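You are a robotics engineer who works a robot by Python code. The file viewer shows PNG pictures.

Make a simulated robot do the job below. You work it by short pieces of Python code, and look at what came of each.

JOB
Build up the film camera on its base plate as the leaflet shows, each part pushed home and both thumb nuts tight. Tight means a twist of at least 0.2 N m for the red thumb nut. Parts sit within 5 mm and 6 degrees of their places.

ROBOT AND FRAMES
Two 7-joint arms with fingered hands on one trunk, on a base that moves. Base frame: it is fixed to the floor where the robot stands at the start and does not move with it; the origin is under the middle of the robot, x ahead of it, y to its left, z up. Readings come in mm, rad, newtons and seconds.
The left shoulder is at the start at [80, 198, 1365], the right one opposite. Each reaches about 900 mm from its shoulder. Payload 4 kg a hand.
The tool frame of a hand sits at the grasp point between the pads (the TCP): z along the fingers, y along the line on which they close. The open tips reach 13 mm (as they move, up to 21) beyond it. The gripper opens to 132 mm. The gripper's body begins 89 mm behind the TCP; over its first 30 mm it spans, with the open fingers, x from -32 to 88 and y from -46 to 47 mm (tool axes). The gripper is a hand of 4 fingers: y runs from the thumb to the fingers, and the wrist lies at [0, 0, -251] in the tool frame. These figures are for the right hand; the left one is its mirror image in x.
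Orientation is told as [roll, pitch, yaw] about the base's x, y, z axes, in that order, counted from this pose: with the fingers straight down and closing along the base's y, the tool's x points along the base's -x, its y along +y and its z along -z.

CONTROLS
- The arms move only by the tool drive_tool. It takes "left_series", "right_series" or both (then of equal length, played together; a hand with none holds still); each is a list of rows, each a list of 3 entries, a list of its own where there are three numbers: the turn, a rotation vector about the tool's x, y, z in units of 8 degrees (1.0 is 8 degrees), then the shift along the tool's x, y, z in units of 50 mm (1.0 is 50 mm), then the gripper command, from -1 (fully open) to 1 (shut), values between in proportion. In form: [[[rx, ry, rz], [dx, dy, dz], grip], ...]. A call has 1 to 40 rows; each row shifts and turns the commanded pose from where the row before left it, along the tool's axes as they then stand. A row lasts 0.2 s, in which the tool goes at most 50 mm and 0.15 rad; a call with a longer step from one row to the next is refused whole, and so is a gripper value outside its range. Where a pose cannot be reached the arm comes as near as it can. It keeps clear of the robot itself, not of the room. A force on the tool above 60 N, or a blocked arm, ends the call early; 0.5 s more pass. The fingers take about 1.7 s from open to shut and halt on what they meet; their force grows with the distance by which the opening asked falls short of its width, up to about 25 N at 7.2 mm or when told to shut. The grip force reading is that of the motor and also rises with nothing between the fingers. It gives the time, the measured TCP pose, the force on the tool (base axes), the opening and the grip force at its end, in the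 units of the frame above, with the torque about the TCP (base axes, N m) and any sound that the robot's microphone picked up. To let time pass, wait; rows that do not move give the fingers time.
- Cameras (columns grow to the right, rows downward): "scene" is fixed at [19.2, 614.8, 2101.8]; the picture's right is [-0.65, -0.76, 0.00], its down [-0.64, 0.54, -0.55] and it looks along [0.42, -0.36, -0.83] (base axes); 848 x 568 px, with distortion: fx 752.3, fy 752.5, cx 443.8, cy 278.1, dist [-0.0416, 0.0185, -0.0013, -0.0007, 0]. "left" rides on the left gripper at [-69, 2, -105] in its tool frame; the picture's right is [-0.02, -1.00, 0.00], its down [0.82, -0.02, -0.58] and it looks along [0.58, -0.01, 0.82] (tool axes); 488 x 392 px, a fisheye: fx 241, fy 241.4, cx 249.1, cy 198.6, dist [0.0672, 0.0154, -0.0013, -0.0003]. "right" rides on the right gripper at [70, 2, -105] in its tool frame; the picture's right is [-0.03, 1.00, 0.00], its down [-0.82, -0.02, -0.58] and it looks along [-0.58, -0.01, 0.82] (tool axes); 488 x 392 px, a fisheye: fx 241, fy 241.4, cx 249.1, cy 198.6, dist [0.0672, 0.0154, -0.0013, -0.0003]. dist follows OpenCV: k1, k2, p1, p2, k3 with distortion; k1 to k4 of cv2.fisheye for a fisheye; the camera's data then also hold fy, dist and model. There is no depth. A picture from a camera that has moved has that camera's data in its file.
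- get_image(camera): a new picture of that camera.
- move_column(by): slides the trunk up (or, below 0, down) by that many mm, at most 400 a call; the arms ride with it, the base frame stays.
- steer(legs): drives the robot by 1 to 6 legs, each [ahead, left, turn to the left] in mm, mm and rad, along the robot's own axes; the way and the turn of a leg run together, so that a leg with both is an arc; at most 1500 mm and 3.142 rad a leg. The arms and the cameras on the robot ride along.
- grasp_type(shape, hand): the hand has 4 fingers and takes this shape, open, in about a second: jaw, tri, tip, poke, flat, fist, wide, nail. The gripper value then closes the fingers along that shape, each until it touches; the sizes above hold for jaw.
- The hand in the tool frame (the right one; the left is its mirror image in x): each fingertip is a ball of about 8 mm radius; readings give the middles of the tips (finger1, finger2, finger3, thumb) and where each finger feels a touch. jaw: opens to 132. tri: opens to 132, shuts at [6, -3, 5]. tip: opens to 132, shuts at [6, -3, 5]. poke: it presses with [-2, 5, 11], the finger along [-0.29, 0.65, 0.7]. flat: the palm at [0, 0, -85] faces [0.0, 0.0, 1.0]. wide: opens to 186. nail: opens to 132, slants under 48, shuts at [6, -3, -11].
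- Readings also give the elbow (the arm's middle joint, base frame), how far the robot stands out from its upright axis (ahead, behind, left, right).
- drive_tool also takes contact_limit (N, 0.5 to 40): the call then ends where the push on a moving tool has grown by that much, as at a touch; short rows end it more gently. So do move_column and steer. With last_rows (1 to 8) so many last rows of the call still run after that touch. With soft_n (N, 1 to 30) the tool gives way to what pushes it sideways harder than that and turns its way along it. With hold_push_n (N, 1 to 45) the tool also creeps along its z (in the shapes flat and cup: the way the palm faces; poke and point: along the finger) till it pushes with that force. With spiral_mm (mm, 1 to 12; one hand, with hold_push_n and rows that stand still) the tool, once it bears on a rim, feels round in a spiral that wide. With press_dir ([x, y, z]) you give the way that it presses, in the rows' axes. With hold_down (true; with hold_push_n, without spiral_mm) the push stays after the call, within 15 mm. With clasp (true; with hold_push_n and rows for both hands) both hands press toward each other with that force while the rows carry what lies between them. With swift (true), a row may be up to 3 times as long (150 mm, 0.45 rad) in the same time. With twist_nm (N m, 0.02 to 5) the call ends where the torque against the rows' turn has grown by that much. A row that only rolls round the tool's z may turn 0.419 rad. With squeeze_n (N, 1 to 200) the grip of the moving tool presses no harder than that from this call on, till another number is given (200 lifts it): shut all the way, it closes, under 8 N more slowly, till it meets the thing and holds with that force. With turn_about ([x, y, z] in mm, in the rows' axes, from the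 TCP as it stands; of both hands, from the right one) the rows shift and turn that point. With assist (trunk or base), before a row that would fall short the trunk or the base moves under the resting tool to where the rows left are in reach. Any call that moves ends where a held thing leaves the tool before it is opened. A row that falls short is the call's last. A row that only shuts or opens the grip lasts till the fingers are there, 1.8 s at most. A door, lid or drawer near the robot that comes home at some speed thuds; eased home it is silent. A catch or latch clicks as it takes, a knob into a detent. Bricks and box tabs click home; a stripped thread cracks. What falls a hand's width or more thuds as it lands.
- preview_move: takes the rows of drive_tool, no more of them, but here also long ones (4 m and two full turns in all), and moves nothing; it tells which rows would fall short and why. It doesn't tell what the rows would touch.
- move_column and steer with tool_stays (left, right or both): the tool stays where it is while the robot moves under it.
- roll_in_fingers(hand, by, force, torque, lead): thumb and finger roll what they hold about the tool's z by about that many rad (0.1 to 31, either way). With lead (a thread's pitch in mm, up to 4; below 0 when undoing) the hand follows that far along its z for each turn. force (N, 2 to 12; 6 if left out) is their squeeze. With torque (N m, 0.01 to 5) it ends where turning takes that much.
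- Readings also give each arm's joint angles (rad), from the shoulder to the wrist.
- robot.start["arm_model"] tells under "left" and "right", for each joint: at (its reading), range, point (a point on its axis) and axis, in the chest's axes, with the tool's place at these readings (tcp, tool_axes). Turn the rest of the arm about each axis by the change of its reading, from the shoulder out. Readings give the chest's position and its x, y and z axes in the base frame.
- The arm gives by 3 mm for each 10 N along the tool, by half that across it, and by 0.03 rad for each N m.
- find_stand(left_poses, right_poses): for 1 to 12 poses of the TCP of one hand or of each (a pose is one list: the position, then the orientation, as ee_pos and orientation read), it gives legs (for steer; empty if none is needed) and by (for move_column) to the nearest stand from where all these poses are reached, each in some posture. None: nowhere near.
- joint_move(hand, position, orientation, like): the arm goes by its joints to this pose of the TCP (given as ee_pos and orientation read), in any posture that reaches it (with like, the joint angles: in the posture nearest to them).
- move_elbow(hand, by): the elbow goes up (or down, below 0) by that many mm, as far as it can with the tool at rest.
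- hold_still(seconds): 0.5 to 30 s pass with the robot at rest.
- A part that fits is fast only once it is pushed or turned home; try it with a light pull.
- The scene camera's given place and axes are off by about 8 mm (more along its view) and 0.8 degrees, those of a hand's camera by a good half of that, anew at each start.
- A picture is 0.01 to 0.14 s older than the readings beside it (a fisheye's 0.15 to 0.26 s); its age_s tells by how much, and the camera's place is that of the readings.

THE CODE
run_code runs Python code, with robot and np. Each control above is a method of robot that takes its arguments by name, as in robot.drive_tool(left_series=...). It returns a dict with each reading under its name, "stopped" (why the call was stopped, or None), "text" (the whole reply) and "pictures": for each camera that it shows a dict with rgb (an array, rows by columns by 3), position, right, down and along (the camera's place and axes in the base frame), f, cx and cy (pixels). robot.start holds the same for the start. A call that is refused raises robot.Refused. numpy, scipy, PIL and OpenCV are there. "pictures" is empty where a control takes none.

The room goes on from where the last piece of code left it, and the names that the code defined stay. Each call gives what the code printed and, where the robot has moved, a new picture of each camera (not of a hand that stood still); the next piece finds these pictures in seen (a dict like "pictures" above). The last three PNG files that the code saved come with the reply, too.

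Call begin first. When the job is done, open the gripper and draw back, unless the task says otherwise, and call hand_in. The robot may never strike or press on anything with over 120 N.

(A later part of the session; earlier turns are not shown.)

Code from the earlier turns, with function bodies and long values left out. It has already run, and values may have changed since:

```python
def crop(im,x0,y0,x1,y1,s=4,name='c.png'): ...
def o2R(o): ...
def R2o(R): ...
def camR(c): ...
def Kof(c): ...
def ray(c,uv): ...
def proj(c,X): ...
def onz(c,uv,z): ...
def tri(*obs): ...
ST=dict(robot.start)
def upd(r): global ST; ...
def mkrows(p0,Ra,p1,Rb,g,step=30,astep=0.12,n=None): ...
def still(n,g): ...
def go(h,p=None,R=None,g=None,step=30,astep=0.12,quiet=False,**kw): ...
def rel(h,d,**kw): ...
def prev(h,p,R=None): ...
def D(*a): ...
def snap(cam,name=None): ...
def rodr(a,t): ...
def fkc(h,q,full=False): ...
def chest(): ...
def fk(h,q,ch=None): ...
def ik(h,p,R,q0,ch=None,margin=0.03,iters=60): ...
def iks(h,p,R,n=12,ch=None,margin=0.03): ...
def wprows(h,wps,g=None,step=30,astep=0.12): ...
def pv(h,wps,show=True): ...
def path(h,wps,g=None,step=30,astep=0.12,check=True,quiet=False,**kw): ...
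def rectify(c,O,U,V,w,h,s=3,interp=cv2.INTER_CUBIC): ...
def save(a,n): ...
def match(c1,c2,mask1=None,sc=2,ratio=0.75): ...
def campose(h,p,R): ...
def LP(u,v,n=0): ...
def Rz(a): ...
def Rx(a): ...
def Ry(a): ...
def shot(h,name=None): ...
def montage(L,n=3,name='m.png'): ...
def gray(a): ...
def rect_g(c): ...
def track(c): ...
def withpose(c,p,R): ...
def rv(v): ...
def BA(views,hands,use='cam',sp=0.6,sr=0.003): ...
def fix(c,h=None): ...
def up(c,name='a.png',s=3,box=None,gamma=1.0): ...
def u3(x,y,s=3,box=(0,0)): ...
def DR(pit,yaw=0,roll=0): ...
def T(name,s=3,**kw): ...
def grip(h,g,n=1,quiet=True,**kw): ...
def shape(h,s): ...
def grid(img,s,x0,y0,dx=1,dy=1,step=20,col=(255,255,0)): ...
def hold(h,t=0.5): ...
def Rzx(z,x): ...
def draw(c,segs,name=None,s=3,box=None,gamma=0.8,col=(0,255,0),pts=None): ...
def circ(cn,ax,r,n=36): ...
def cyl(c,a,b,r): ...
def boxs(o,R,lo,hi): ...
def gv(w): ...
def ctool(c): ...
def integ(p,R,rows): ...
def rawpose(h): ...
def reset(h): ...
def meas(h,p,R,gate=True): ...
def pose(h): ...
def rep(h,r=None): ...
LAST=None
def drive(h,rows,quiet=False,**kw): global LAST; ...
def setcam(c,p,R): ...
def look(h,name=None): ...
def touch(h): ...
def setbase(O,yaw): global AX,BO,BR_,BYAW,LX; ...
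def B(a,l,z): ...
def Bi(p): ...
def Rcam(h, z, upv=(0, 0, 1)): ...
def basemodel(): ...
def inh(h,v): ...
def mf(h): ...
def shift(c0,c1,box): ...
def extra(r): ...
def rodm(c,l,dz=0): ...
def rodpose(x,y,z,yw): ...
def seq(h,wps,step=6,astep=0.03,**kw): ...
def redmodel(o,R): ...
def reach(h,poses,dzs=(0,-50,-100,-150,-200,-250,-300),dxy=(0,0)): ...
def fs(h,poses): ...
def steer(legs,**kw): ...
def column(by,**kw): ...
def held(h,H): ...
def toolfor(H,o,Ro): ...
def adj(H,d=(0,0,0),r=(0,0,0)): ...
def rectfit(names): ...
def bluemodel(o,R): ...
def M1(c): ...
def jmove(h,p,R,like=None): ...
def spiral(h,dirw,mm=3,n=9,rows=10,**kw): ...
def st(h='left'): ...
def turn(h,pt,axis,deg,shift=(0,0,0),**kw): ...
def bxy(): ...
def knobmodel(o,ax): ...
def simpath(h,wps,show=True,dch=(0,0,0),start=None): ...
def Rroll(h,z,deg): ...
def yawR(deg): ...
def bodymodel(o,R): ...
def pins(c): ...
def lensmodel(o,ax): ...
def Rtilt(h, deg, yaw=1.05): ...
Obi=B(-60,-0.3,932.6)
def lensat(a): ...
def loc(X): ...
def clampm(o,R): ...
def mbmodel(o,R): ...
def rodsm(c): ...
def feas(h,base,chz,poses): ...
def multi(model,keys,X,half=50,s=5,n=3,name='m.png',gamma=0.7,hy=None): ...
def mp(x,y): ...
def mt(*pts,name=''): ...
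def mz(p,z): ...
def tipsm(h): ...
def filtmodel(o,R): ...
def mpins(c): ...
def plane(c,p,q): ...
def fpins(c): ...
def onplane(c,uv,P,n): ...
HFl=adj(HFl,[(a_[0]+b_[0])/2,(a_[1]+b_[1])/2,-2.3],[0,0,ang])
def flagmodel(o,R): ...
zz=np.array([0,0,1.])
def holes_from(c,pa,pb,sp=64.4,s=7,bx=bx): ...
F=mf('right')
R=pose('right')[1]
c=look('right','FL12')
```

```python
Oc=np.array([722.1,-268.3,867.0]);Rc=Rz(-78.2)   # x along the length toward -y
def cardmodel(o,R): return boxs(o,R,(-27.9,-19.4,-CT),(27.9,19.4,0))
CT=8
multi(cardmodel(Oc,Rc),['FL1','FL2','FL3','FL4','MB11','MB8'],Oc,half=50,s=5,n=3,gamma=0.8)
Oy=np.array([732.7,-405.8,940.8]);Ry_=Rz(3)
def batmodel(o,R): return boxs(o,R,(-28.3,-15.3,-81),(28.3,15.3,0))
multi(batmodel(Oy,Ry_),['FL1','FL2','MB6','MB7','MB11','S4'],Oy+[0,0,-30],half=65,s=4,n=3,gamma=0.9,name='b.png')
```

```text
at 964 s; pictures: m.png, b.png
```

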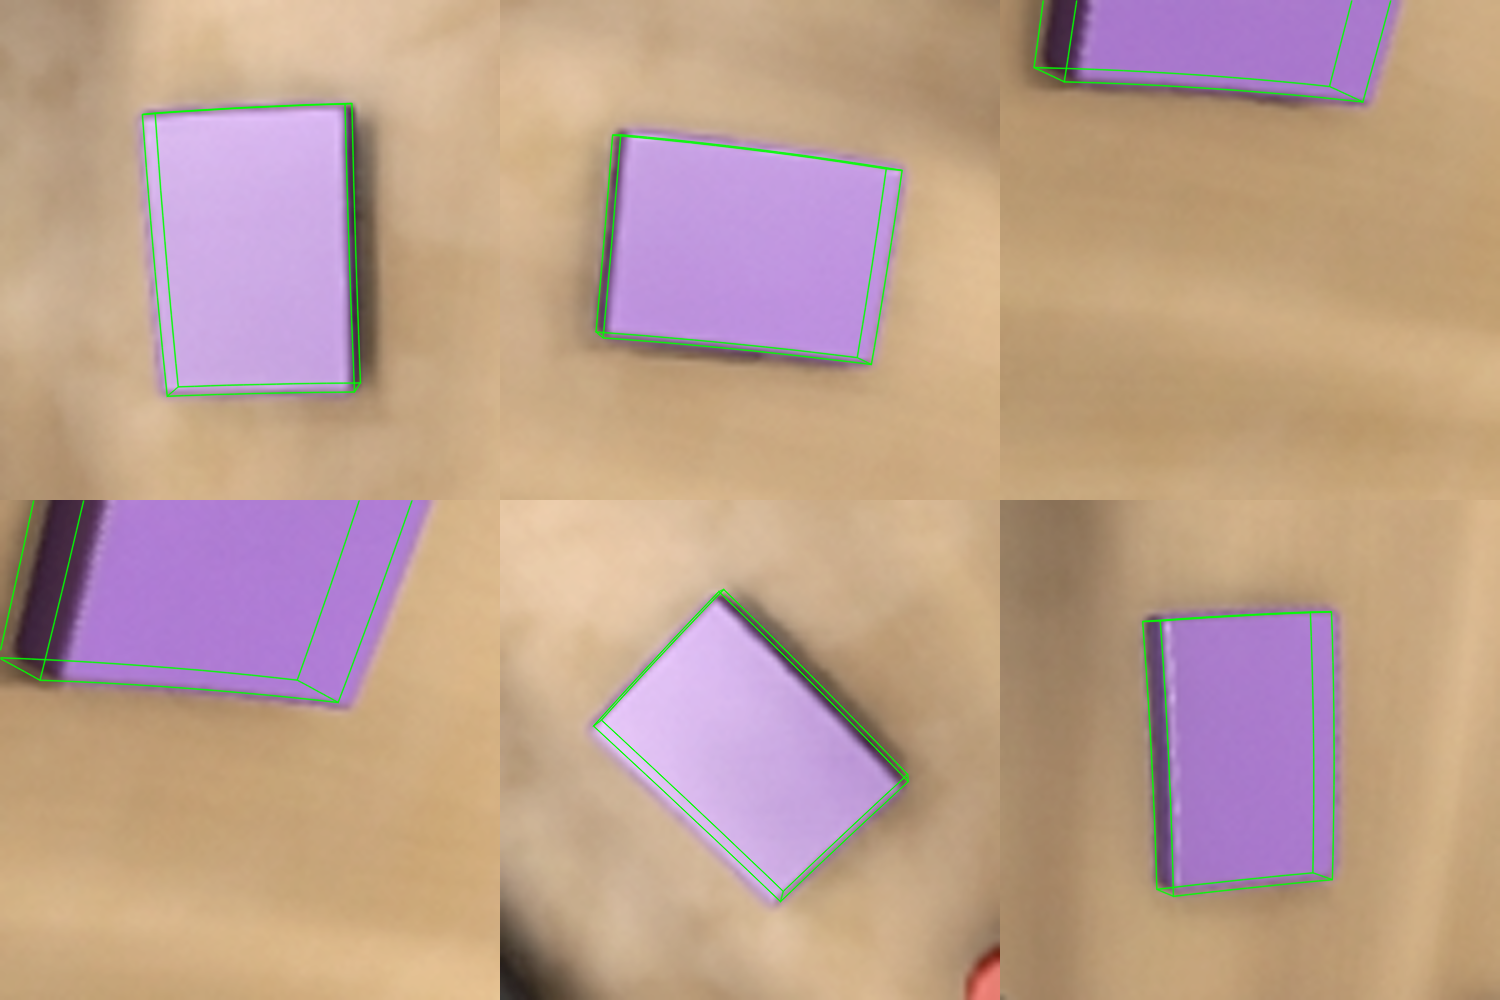

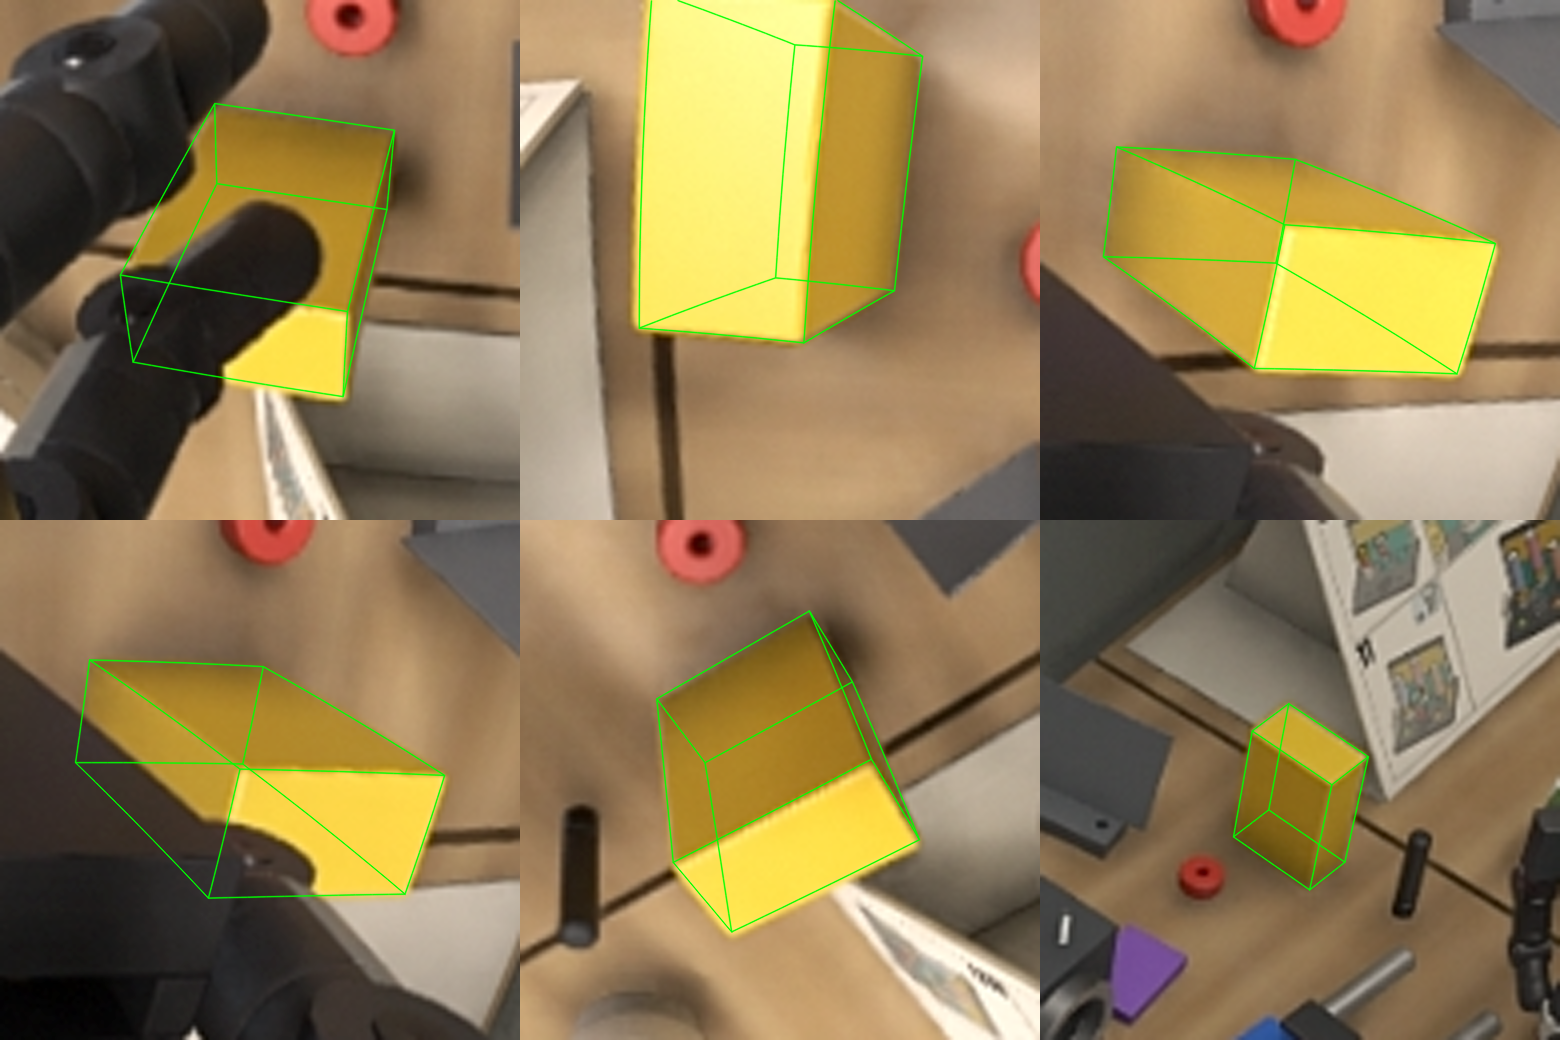

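```python
rel('right',[0,0,35])
steer([[160,0,0]])
Rg=D(0,0,-87);Pg=Oy+Rg[:,0]*18.1+[0,0,-9]
W=[((725,-375,1120),Rg),(Pg+[0,0,50],Rg)]
simpath('right',W+[(Pg,Rg)])
path('right',W,g=gv(80),step=25)
c0=look('right','Y1')
go('right',Pg,Rg,step=8,contact_limit=3)
c=look('right','Y2')
multi(batmodel(Oy,Ry_),[c0,c],Oy+[0,0,-20],half=110,hy=100,s=3,n=2,gamma=0.9)
```

```text
right t 964.9 p [ 534.1 -383.7 1173.3] z [0.334, 0.344, -0.877] x [-0.942, 0.086, -0.325] F [0.  0.4 0. ] T [ 0.    0.01 -0.01] open 31.4 gf 0.0 stop None
base [123.2, -127.7, -0.023] chest [128.0, -125.4, 1415.9] stop None
left t 967.0 p [ 631.5  313.  1244.1] z [0.564, 0.298, -0.77] x [-0.822, 0.118, -0.557] F [0.5 0.7 0.2] T [ 0.01  0.01 -0.02] open 130.6 gf 0.1 stop None
right t 967.0 p [ 695.5 -387.6 1170.4] z [0.328, 0.342, -0.88] x [-0.944, 0.087, -0.318] F [-0.6 -0.3  0. ] T [-0.02 -0.01  0.02] open 31.4 gf 0.1 stop None
q [ 0.07  0.38  1.29  0.22  0.92 -2.41  0.77] err 0.0 min6 2.41 j3rel [ 134. -206. -156.] j4 [ 425. -347. 1312.] wrist [ 725. -375. 1371.]
q [ 0.09  0.34  0.92  0.4   0.69 -2.04  0.52] err 0.0 min6 2.04 j3rel [ 129. -207. -158.] j4 [ 427. -352. 1241.] wrist [ 732. -388. 1233.]
q [ 0.09  0.38  0.77  0.41  0.61 -1.89  0.44] err 0.0 min6 1.89 j3rel [ 134. -207. -156.] j4 [ 429. -352. 1223.] wrist [ 732. -388. 1183.]
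right t 971.3 p [ 730.2 -387.4  983.3] z [0.001, 0.001, -1.0] x [-0.055, 0.999, 0.001] F [ 0.   0.1 -0.1] T [-0.02 -0.04  0.01] open 77.9 gf 0.2 stop None
right t 974.3 p [ 732.3 -387.2  932. ] z [0.001, 0.0, -1.0] x [-0.053, 0.999, 0.0] F [0.8 0.1 0.1] T [0.   0.   0.02] open 77.9 gf 0.0 stop None
at 975 s; pictures: scene, right, left, m.png
```

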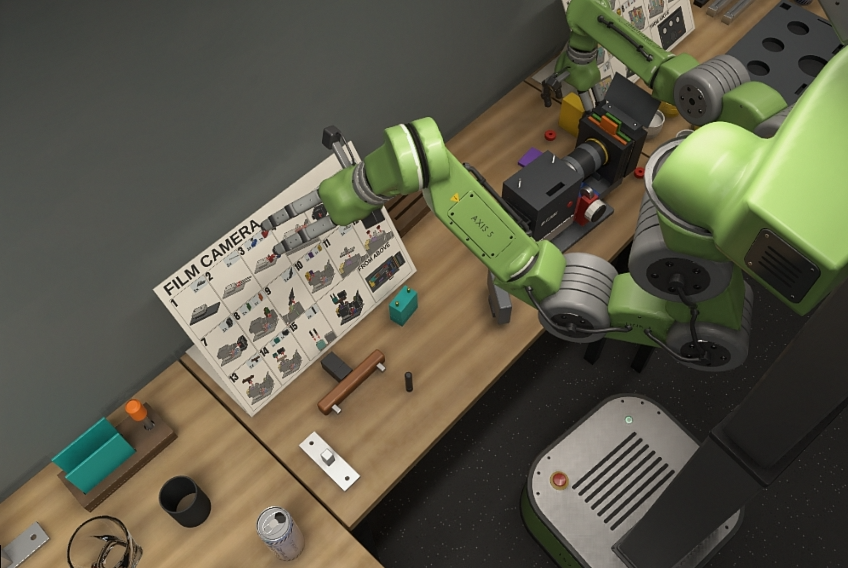

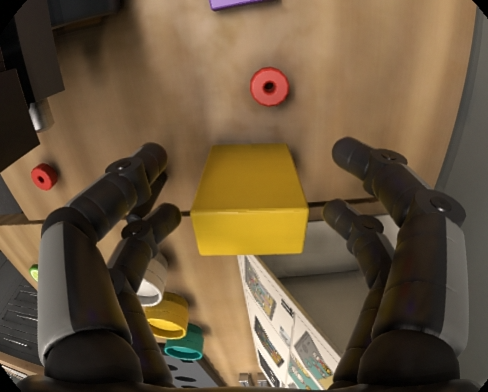

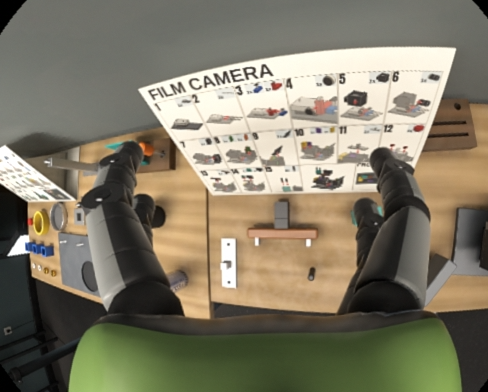

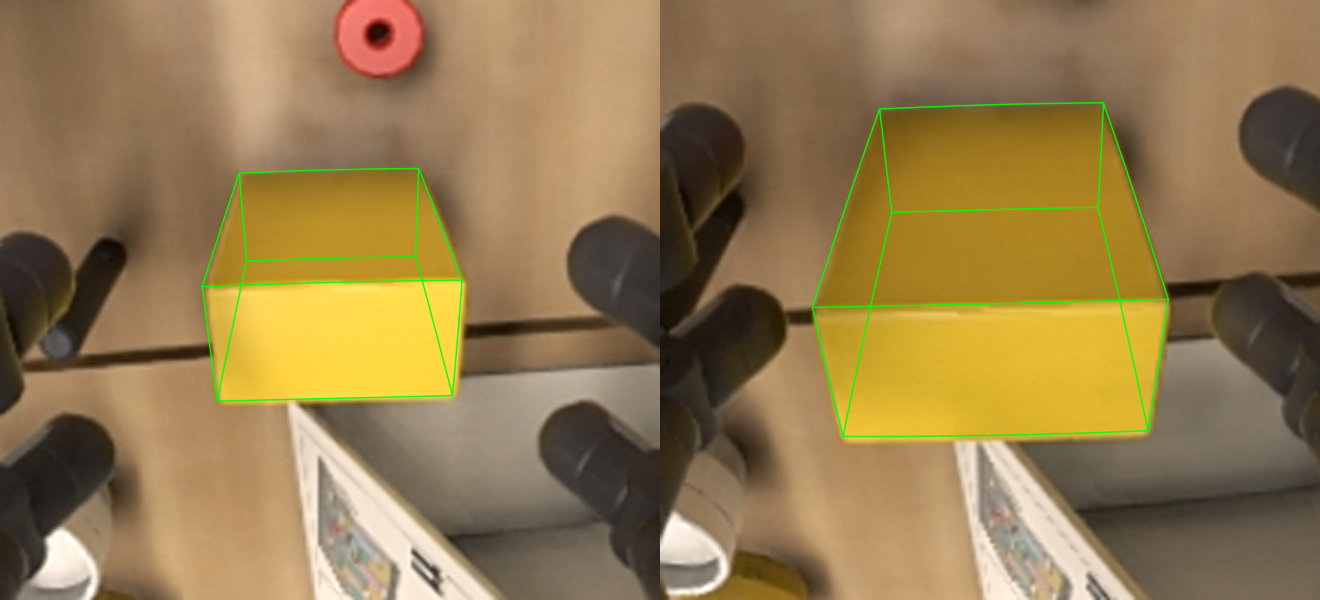

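```python
Oy=Oy+[0.3,-0.5,0.3]
grip('right',gv(50),squeeze_n=7);grip('right',gv(50),2);grip('right',gv(42),3,quiet=False,squeeze_n=200)
print(ST['right_fingertips'],touch('right'));mf('right')
p,R=pose('right');HY=(R.T@(Oy-p),R.T@Ry_);print(HY[0])
rel('right',[0,0,12],step=3);mf('right')
c=look('right','Y3');print(ST['right_fingertips'],touch('right'))
draw(c,batmodel(*held('right',HY)),'a.png',5,(150,110,350,280),gamma=0.9)
```

```text
right t 978.7 p [ 732.3 -386.8  931.6] z [0.003, -0.0, -1.0] x [-0.054, 0.999, -0.001] F [-0.3 -0.2  1.8] T [-0.02  0.01  0.  ] open 43.2 gf 0.1 stop None
[[17.5, 28.9, 5.2], [-17.4, 33.5, 6.9], [-18.8, -35.0, 6.2], [18.1, -28.8, 5.5]] {'right_touch': [None, [-18.1, 29.4, 6.3], [-17.9, -28.8, 6.7], None]}
meanF [-0.51  0.    1.91] T [-0.02  0.   -0.02] B [204.3 153.3 931.6]
[-19.54  -0.3   -9.53]
right t 980.5 p [ 732.3 -387.   942.7] z [0.004, 0.001, -1.0] x [-0.055, 0.998, 0.001] F [-0.1 -0.5 -1.9] T [0.05 0.02 0.  ] open 43.0 gf 0.2 stop None
meanF [-0.43  0.2  -2.61] T [ 0.03  0.   -0.02] B [204.6 153.3 942.7]
[[17.5, 28.9, 5.2], [-17.4, 33.5, 6.9], [-18.1, -33.3, 5.7], [18.1, -28.8, 5.5]] {'right_touch': [None, [-18.2, 29.6, 6.0], [-17.4, -28.2, 6.1], None]}
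at 982 s; pictures: scene, right, a.png
```

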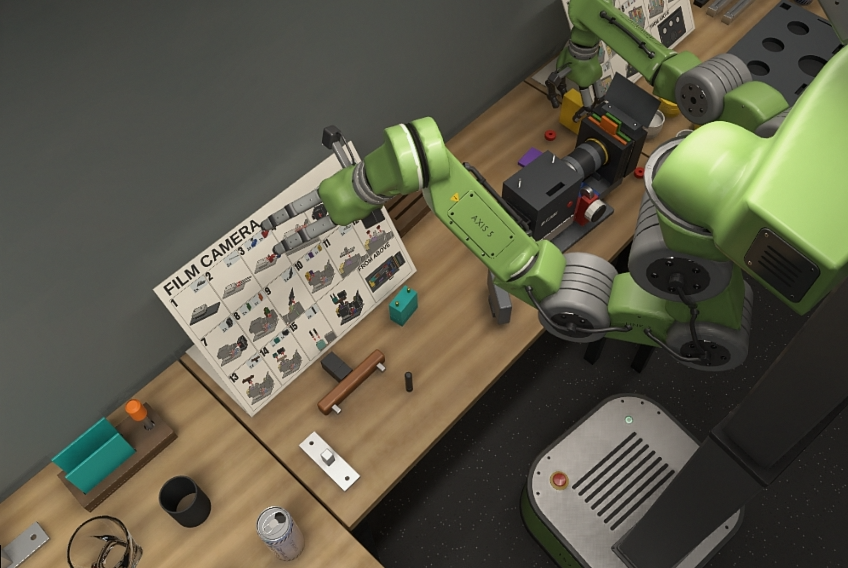

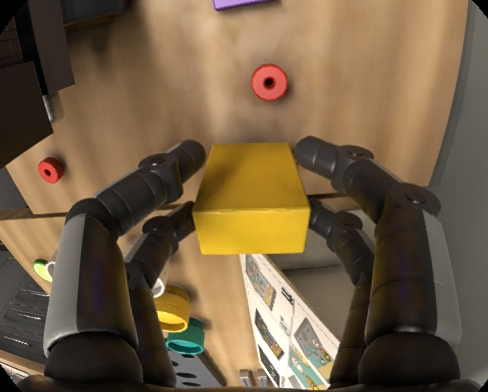

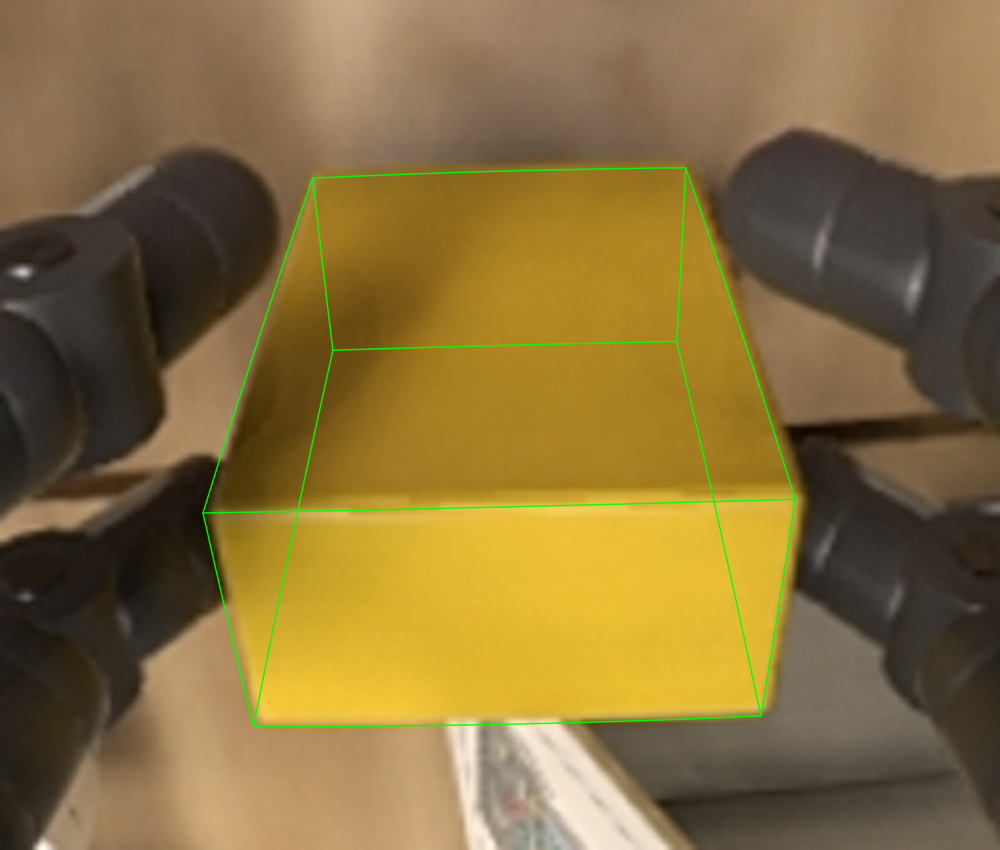

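```python
HY=(HY[0]+[0.6,0.8,0],HY[1])
def pocketm(o,R): return boxs(o,R,(-100,-34,64.9),(-59,34,65))+boxs(o,R,(-95.5,-29.5,64.9),(-63,29.5,65))
multi(pocketm(Obi,BR_),['LN1','MB1','MB2','MB3','S5','GAP'],Obi+BR_@[-80,0,65],half=50,s=5,n=3,gamma=0.5,name='b.png')
Rbat=Rz(1.05)
Yt,RY=toolfor(HY,B(-139.3,-0.3,997.6+81),Rbat);print(Yt)
W=[((732,-380,1095),Rg),((725,-100,1095),RY),((690,20,1095),RY),(Yt+[0,25,25],RY)]
simpath('right',W);path('right',W,step=22)
c=look('right','Y4')
draw(c,batmodel(*held('right',HY))+pocketm(Obi,BR_),'a.png',5,(130,90,370,290),gamma=0.55)
```

```text
[ 571.6   -27.11 1069.06]
q [ 0.07  0.41  1.21  0.23  0.87 -2.34  0.71] err 0.0 min6 2.01 j3rel [ 139. -207. -154.] j4 [ 430. -349. 1298.] wrist [ 732. -380. 1346.]
q [-0.43  0.65  1.01  0.11  0.77 -2.19  1.16] err 0.0 min6 2.19 j3rel [ 166. -160. -134.] j4 [ 443. -221. 1324.] wrist [ 724. -100. 1346.]
q [-0.64  0.86  0.77  0.08  0.71 -2.1   1.31] err 0.0 min6 2.10 j3rel [ 177. -127. -110.] j4 [ 438. -157. 1343.] wrist [ 689.   20. 1346.]
q [-0.74  0.17  1.57  0.07  0.83 -2.28  1.52] err 0.0 min6 2.16 j3rel [  94. -181. -165.] j4 [ 341. -202. 1307.] wrist [ 571.   -2. 1345.]
right t 988.4 p [ 572.8   -1.5 1095.5] z [0.003, 0.0, -1.0] x [-0.02, 1.0, 0.0] F [ 0.2  0.4 -2.7] T [0.01 0.03 0.  ] open 43.0 gf 0.0 stop None
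at 989 s; pictures: scene, right, b.png, a.png
```

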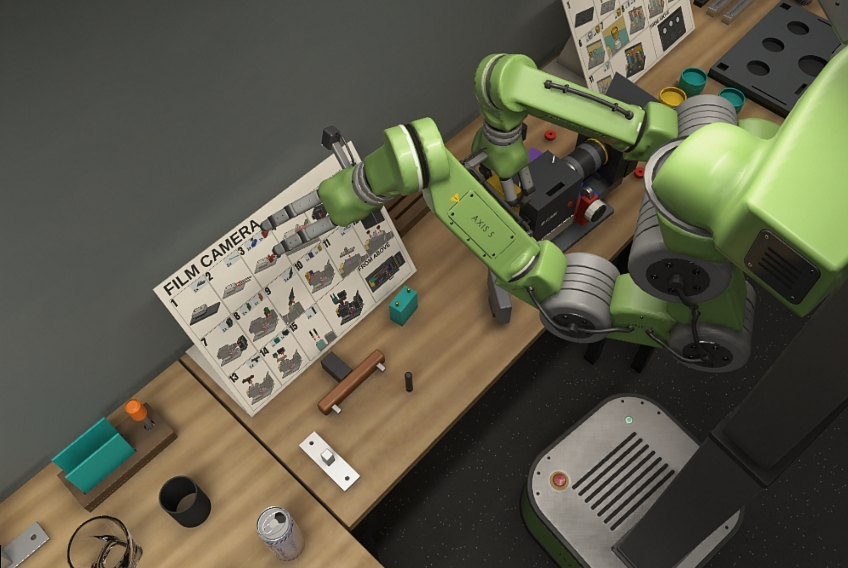

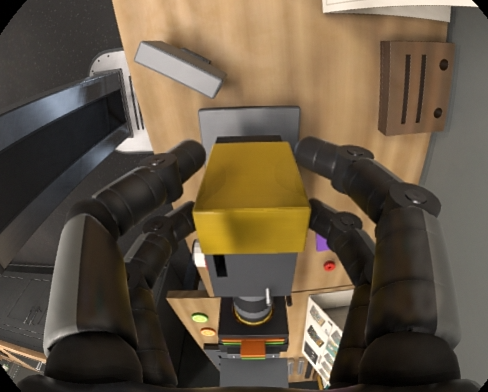

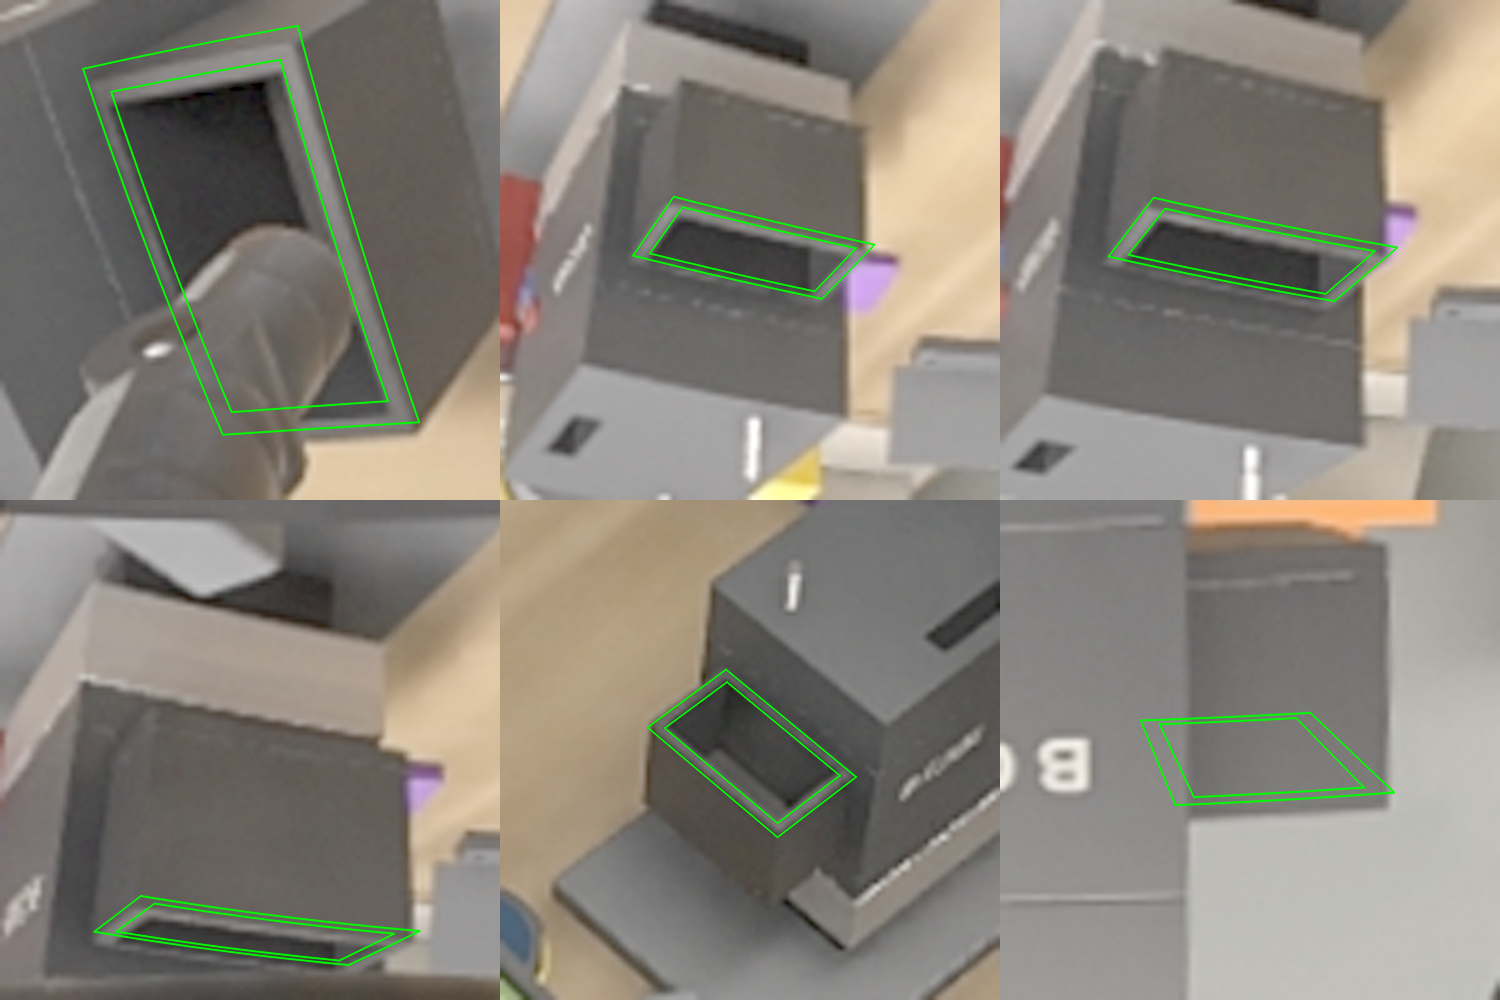

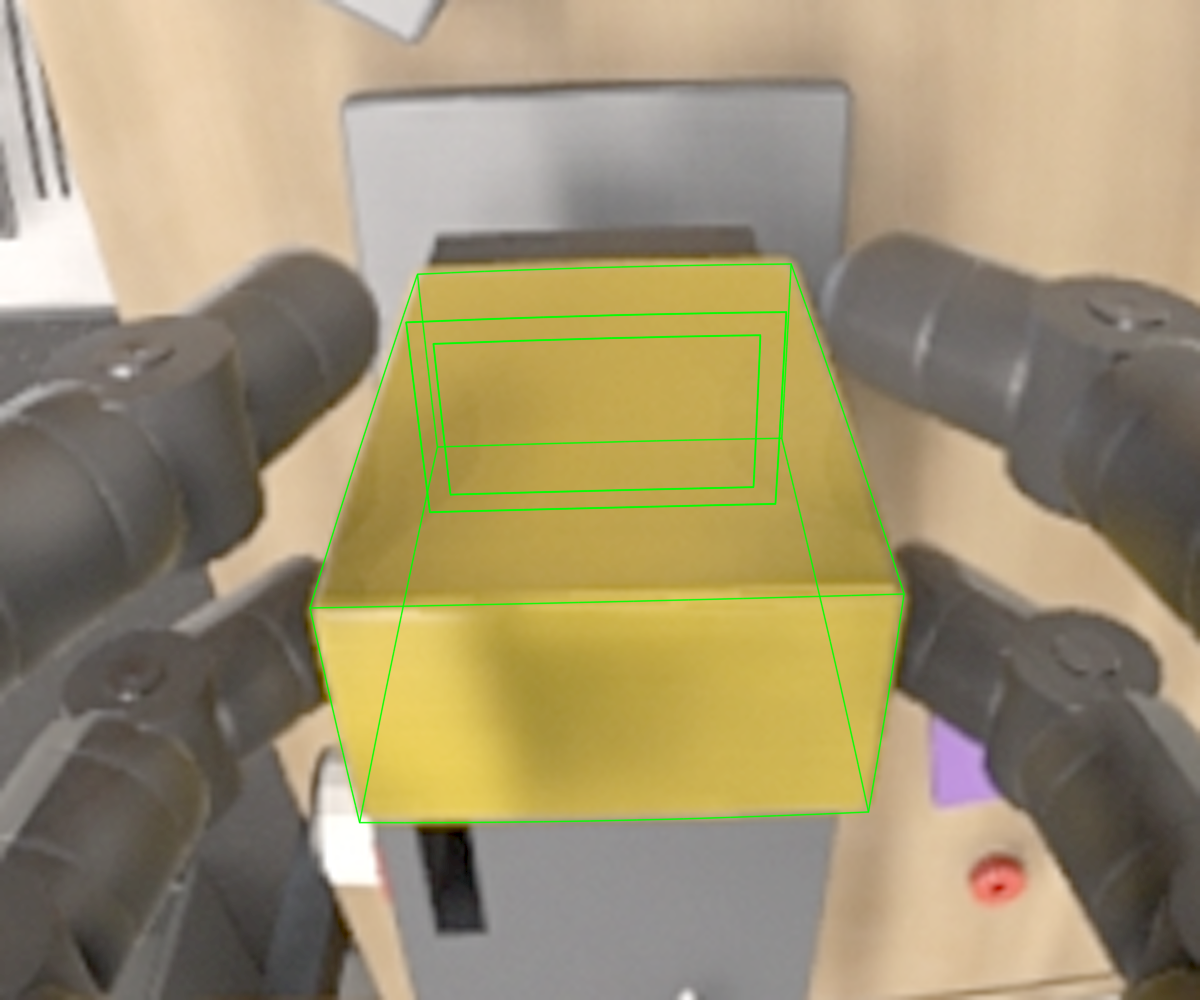

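```python
def pocketm(o,R): return boxs(o,R,(-98.5,-33.5,67.9),(-59,33.5,68))+boxs(o,R,(-94.2,-29.2,67.9),(-62,29.2,68))
multi(pocketm(Obi,BR_),['LN1','MB1','GAP'],Obi+BR_@[-80,0,65],half=50,s=5,n=3,gamma=0.5,name='b.png')
Yt,RY=toolfor(HY,B(-138,-0.3,1000.6+81),Rbat)
path('right',[(Yt+[0,3,12],RY)],step=8,contact_limit=3)
go('right',Yt+[0,0,4],RY,step=4,contact_limit=3)
c=look('right','Y5');print(Bi(held('right',HY)[0]))
a1=draw(c,batmodel(*held('right',HY))+pocketm(Obi,BR_),None,9,(185,110,320,170),gamma=0.55);a2=up(c,None,9,(185,110,320,170),gamma=0.55);montage([a1,a2],1,'m.png')
```

```text
right t 990.5 p [ 572.4  -25.2 1083.6] z [0.002, 0.0, -1.0] x [-0.02, 1.0, -0.0] F [-0.1 -1.1 -3.2] T [0.06 0.03 0.02] open 43.0 gf 0.1 stop None
right t 991.6 p [ 571.5  -28.2 1076.3] z [0.002, -0.0, -1.0] x [-0.02, 1.0, -0.0] F [ 0.1  0.2 -2.4] T [0.04 0.   0.01] open 43.0 gf 0.0 stop None
[-137.96   -0.63 1086.12]
at 992 s; pictures: scene, right, b.png, m.png
```

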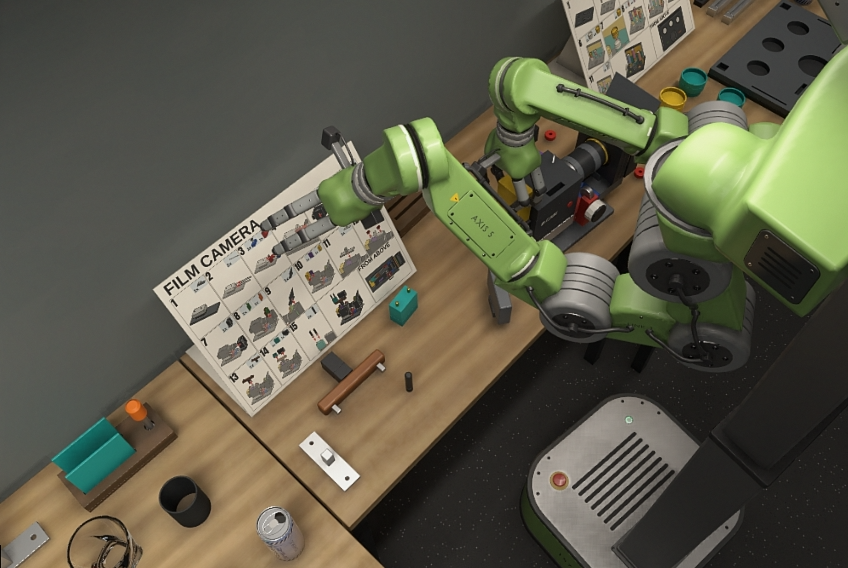

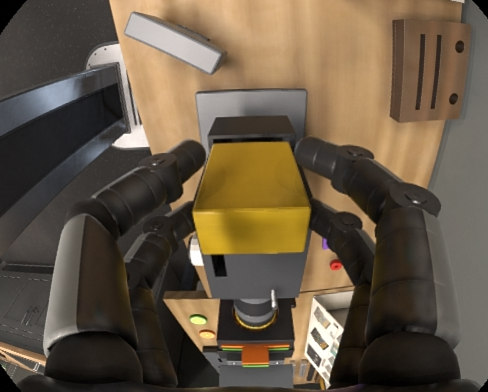

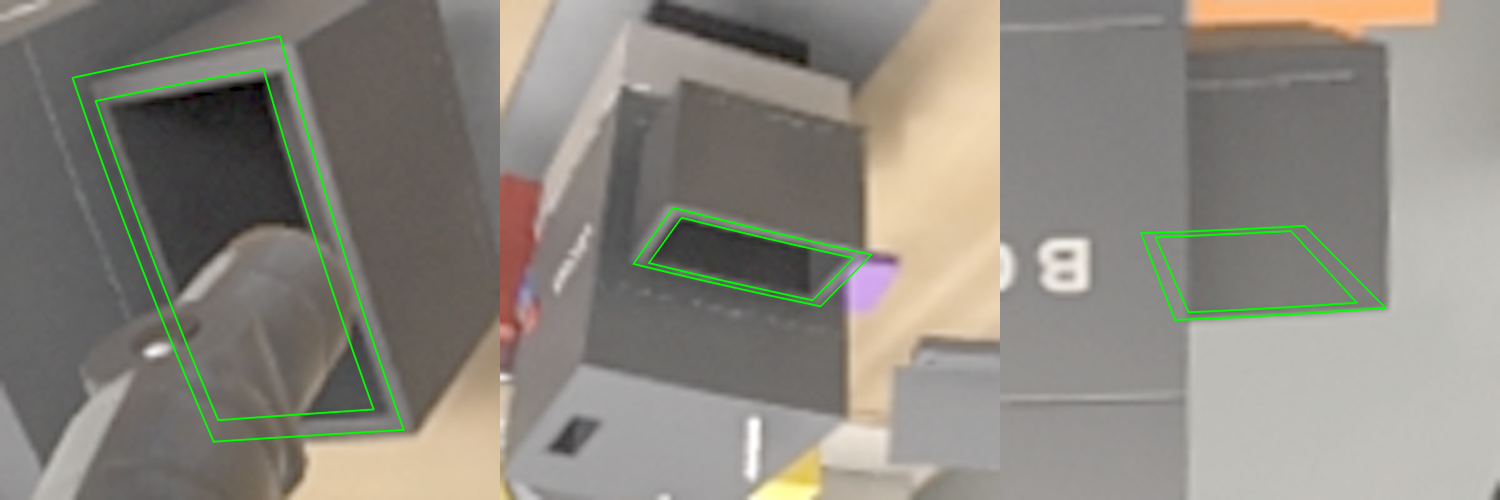

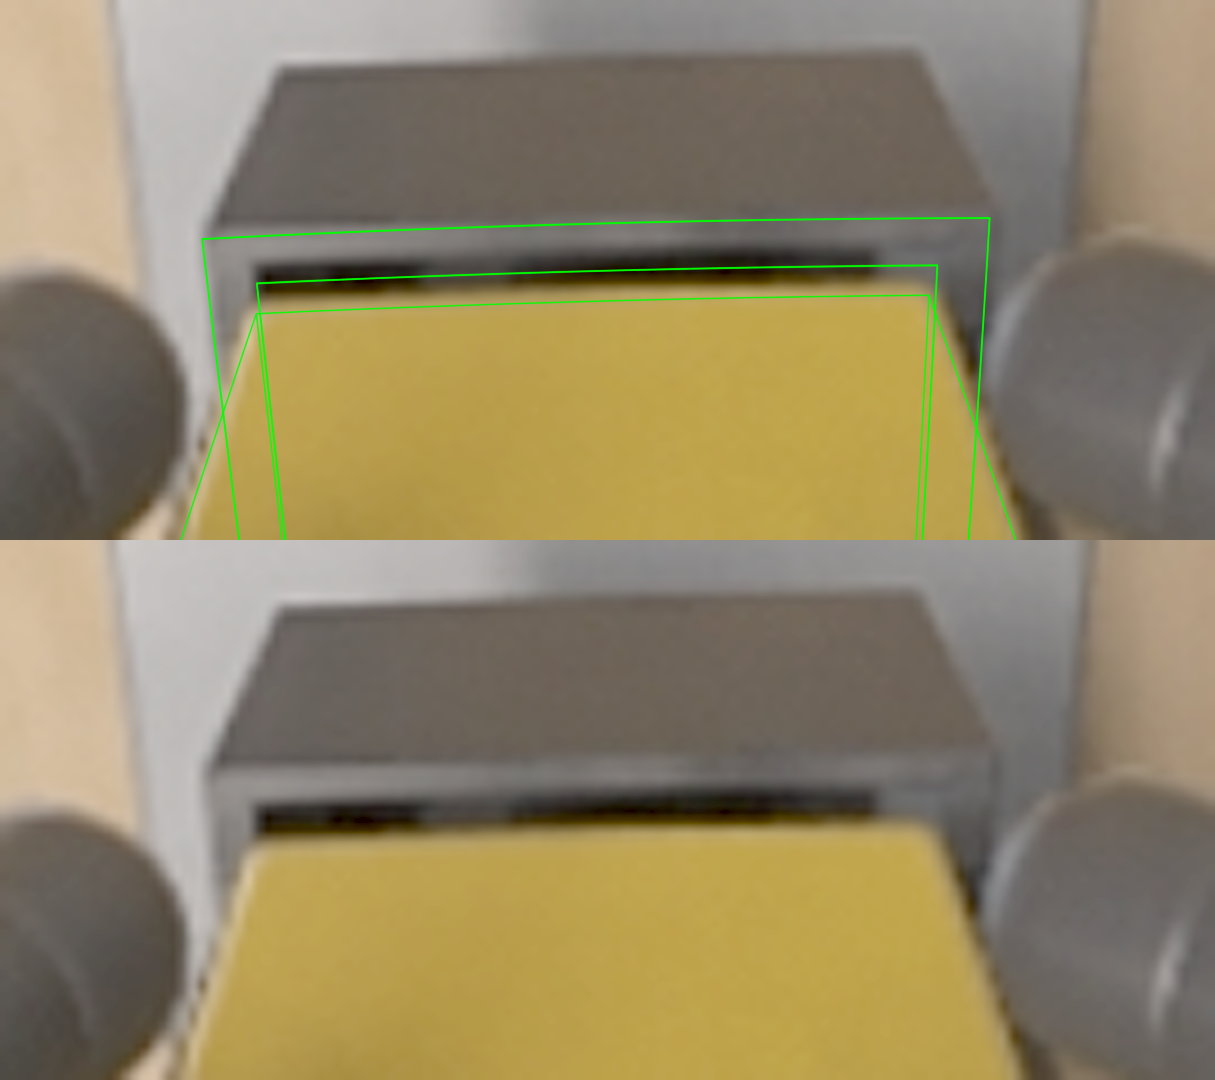

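```python
rel('right',LX*0.9-AX*0.3)
rel('right',[0,0,-16],step=2,contact_limit=3.5);mf('right');print(Bi(held('right',HY)[0]))
if not LAST['stopped']:
    rel('right',[0,0,-45],step=3,contact_limit=5);mf('right');print(Bi(held('right',HY)[0]))
c=look('right','Y6')
draw(c,batmodel(*held('right',HY)),'a.png',5,(130,90,370,290),gamma=0.55)
```

```text
right t 992.5 p [ 572.1  -28.1 1076.5] z [0.001, -0.0, -1.0] x [-0.02, 1.0, -0.0] F [-0.4  0.3 -2.4] T [ 0.04 -0.01  0.03] open 43.0 gf 0.0 stop None
right t 994.4 p [ 571.9  -28.2 1060.5] z [0.001, -0.0, -1.0] x [-0.02, 1.0, -0.0] F [ 0.   0.  -2.3] T [0.04 0.   0.  ] open 43.0 gf 0.1 stop None
meanF [-0.08 -0.32 -2.64] T [ 0.03 -0.01 -0.01] B [-157.2   -0.5 1060.5]
[-138.22    0.04 1070.02]
right t 998.0 p [ 571.4  -28.  1028.8] z [-0.001, -0.0, -1.0] x [-0.021, 1.0, -0.0] F [ 0.2  1.5 -0.1] T [ 0.05  0.   -0.01] open 43.0 gf 0.0 stop stopped in row 13 (right hand): the force on the tool changed by as much as was asked; the commanded pose now lies on the row's line, as far along as the tool got
meanF [-0.62  2.4   1.23] T [ 0.01 -0.02  0.03] B [-157.3   -1.  1028.8]
[-138.41   -0.46 1038.36]
at 999 s; pictures: scene, right, a.png
```

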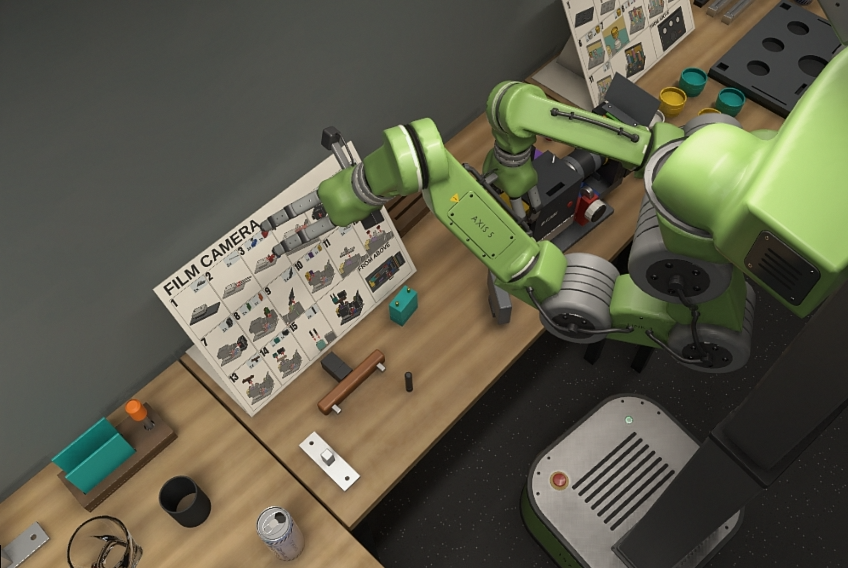

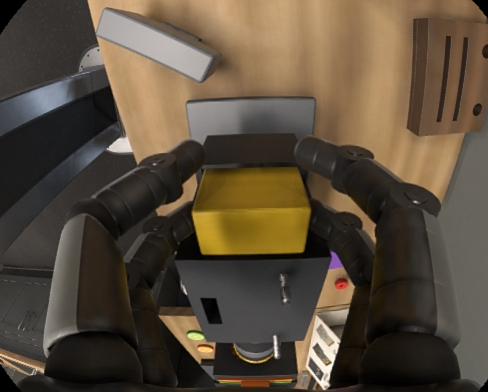

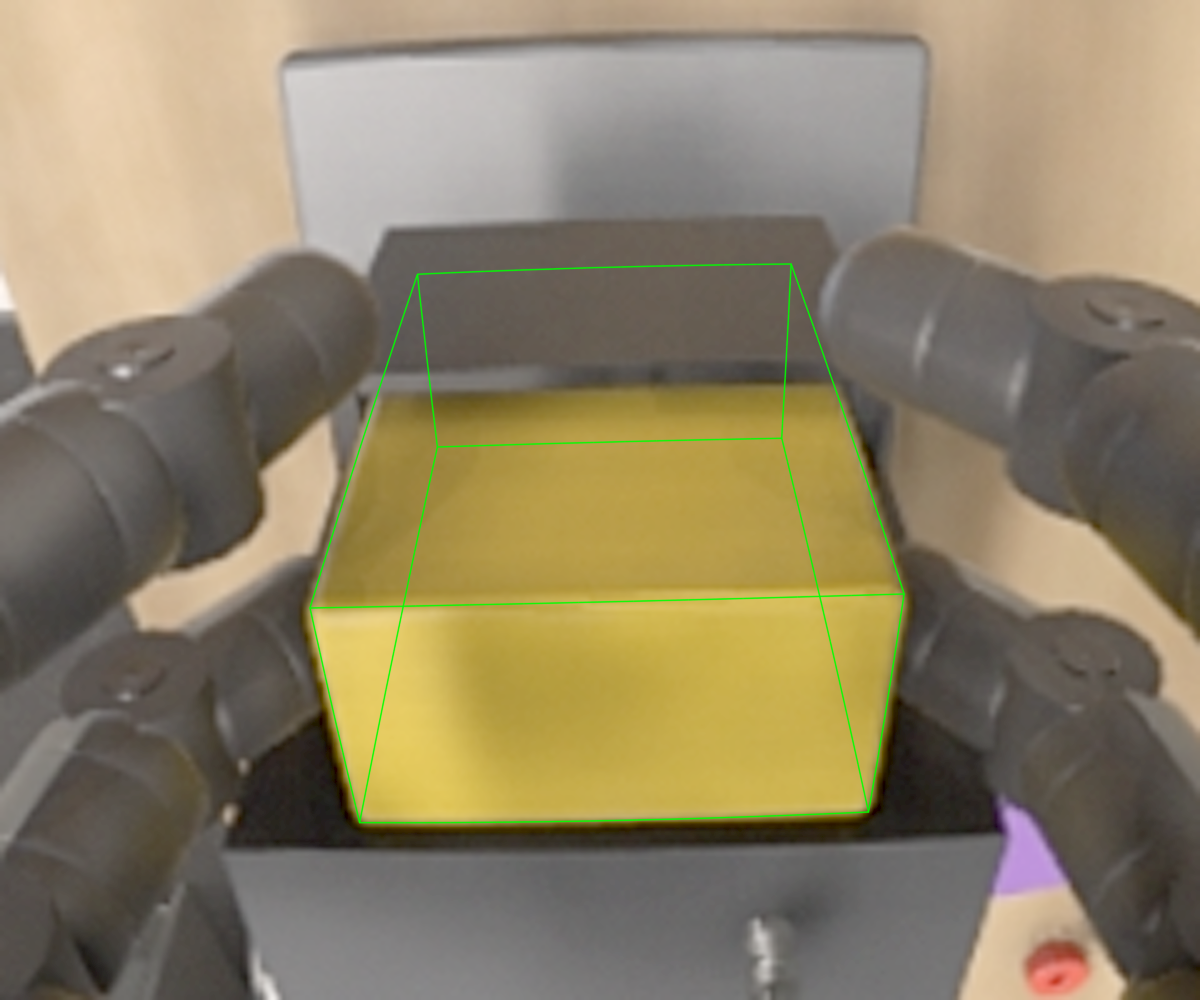

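```python
rel('right',[0,0.5,-6],step=1.5,contact_limit=12);F=mf('right');print(Bi(held('right',HY)[0]))
c=look('right','Y7')
draw(c,batmodel(B(-138.4,-0.3,1038.4),Rbat),'a.png',5,(130,90,370,290),gamma=0.55)
```

```text
right t 1000.4 p [ 572.6  -26.7 1027.4] z [0.003, -0.003, -1.0] x [-0.019, 1.0, -0.003] F [-0.7  1.7 11.2] T [-0.19  0.06 -0.03] open 43.2 gf 0.0 stop None
meanF [-1.1   1.97 10.92] T [-0.15  0.   -0.02] B [-158.6    0.2 1027.4]
[-139.69    0.7  1036.97]
at 1001 s; pictures: scene, a.png
```

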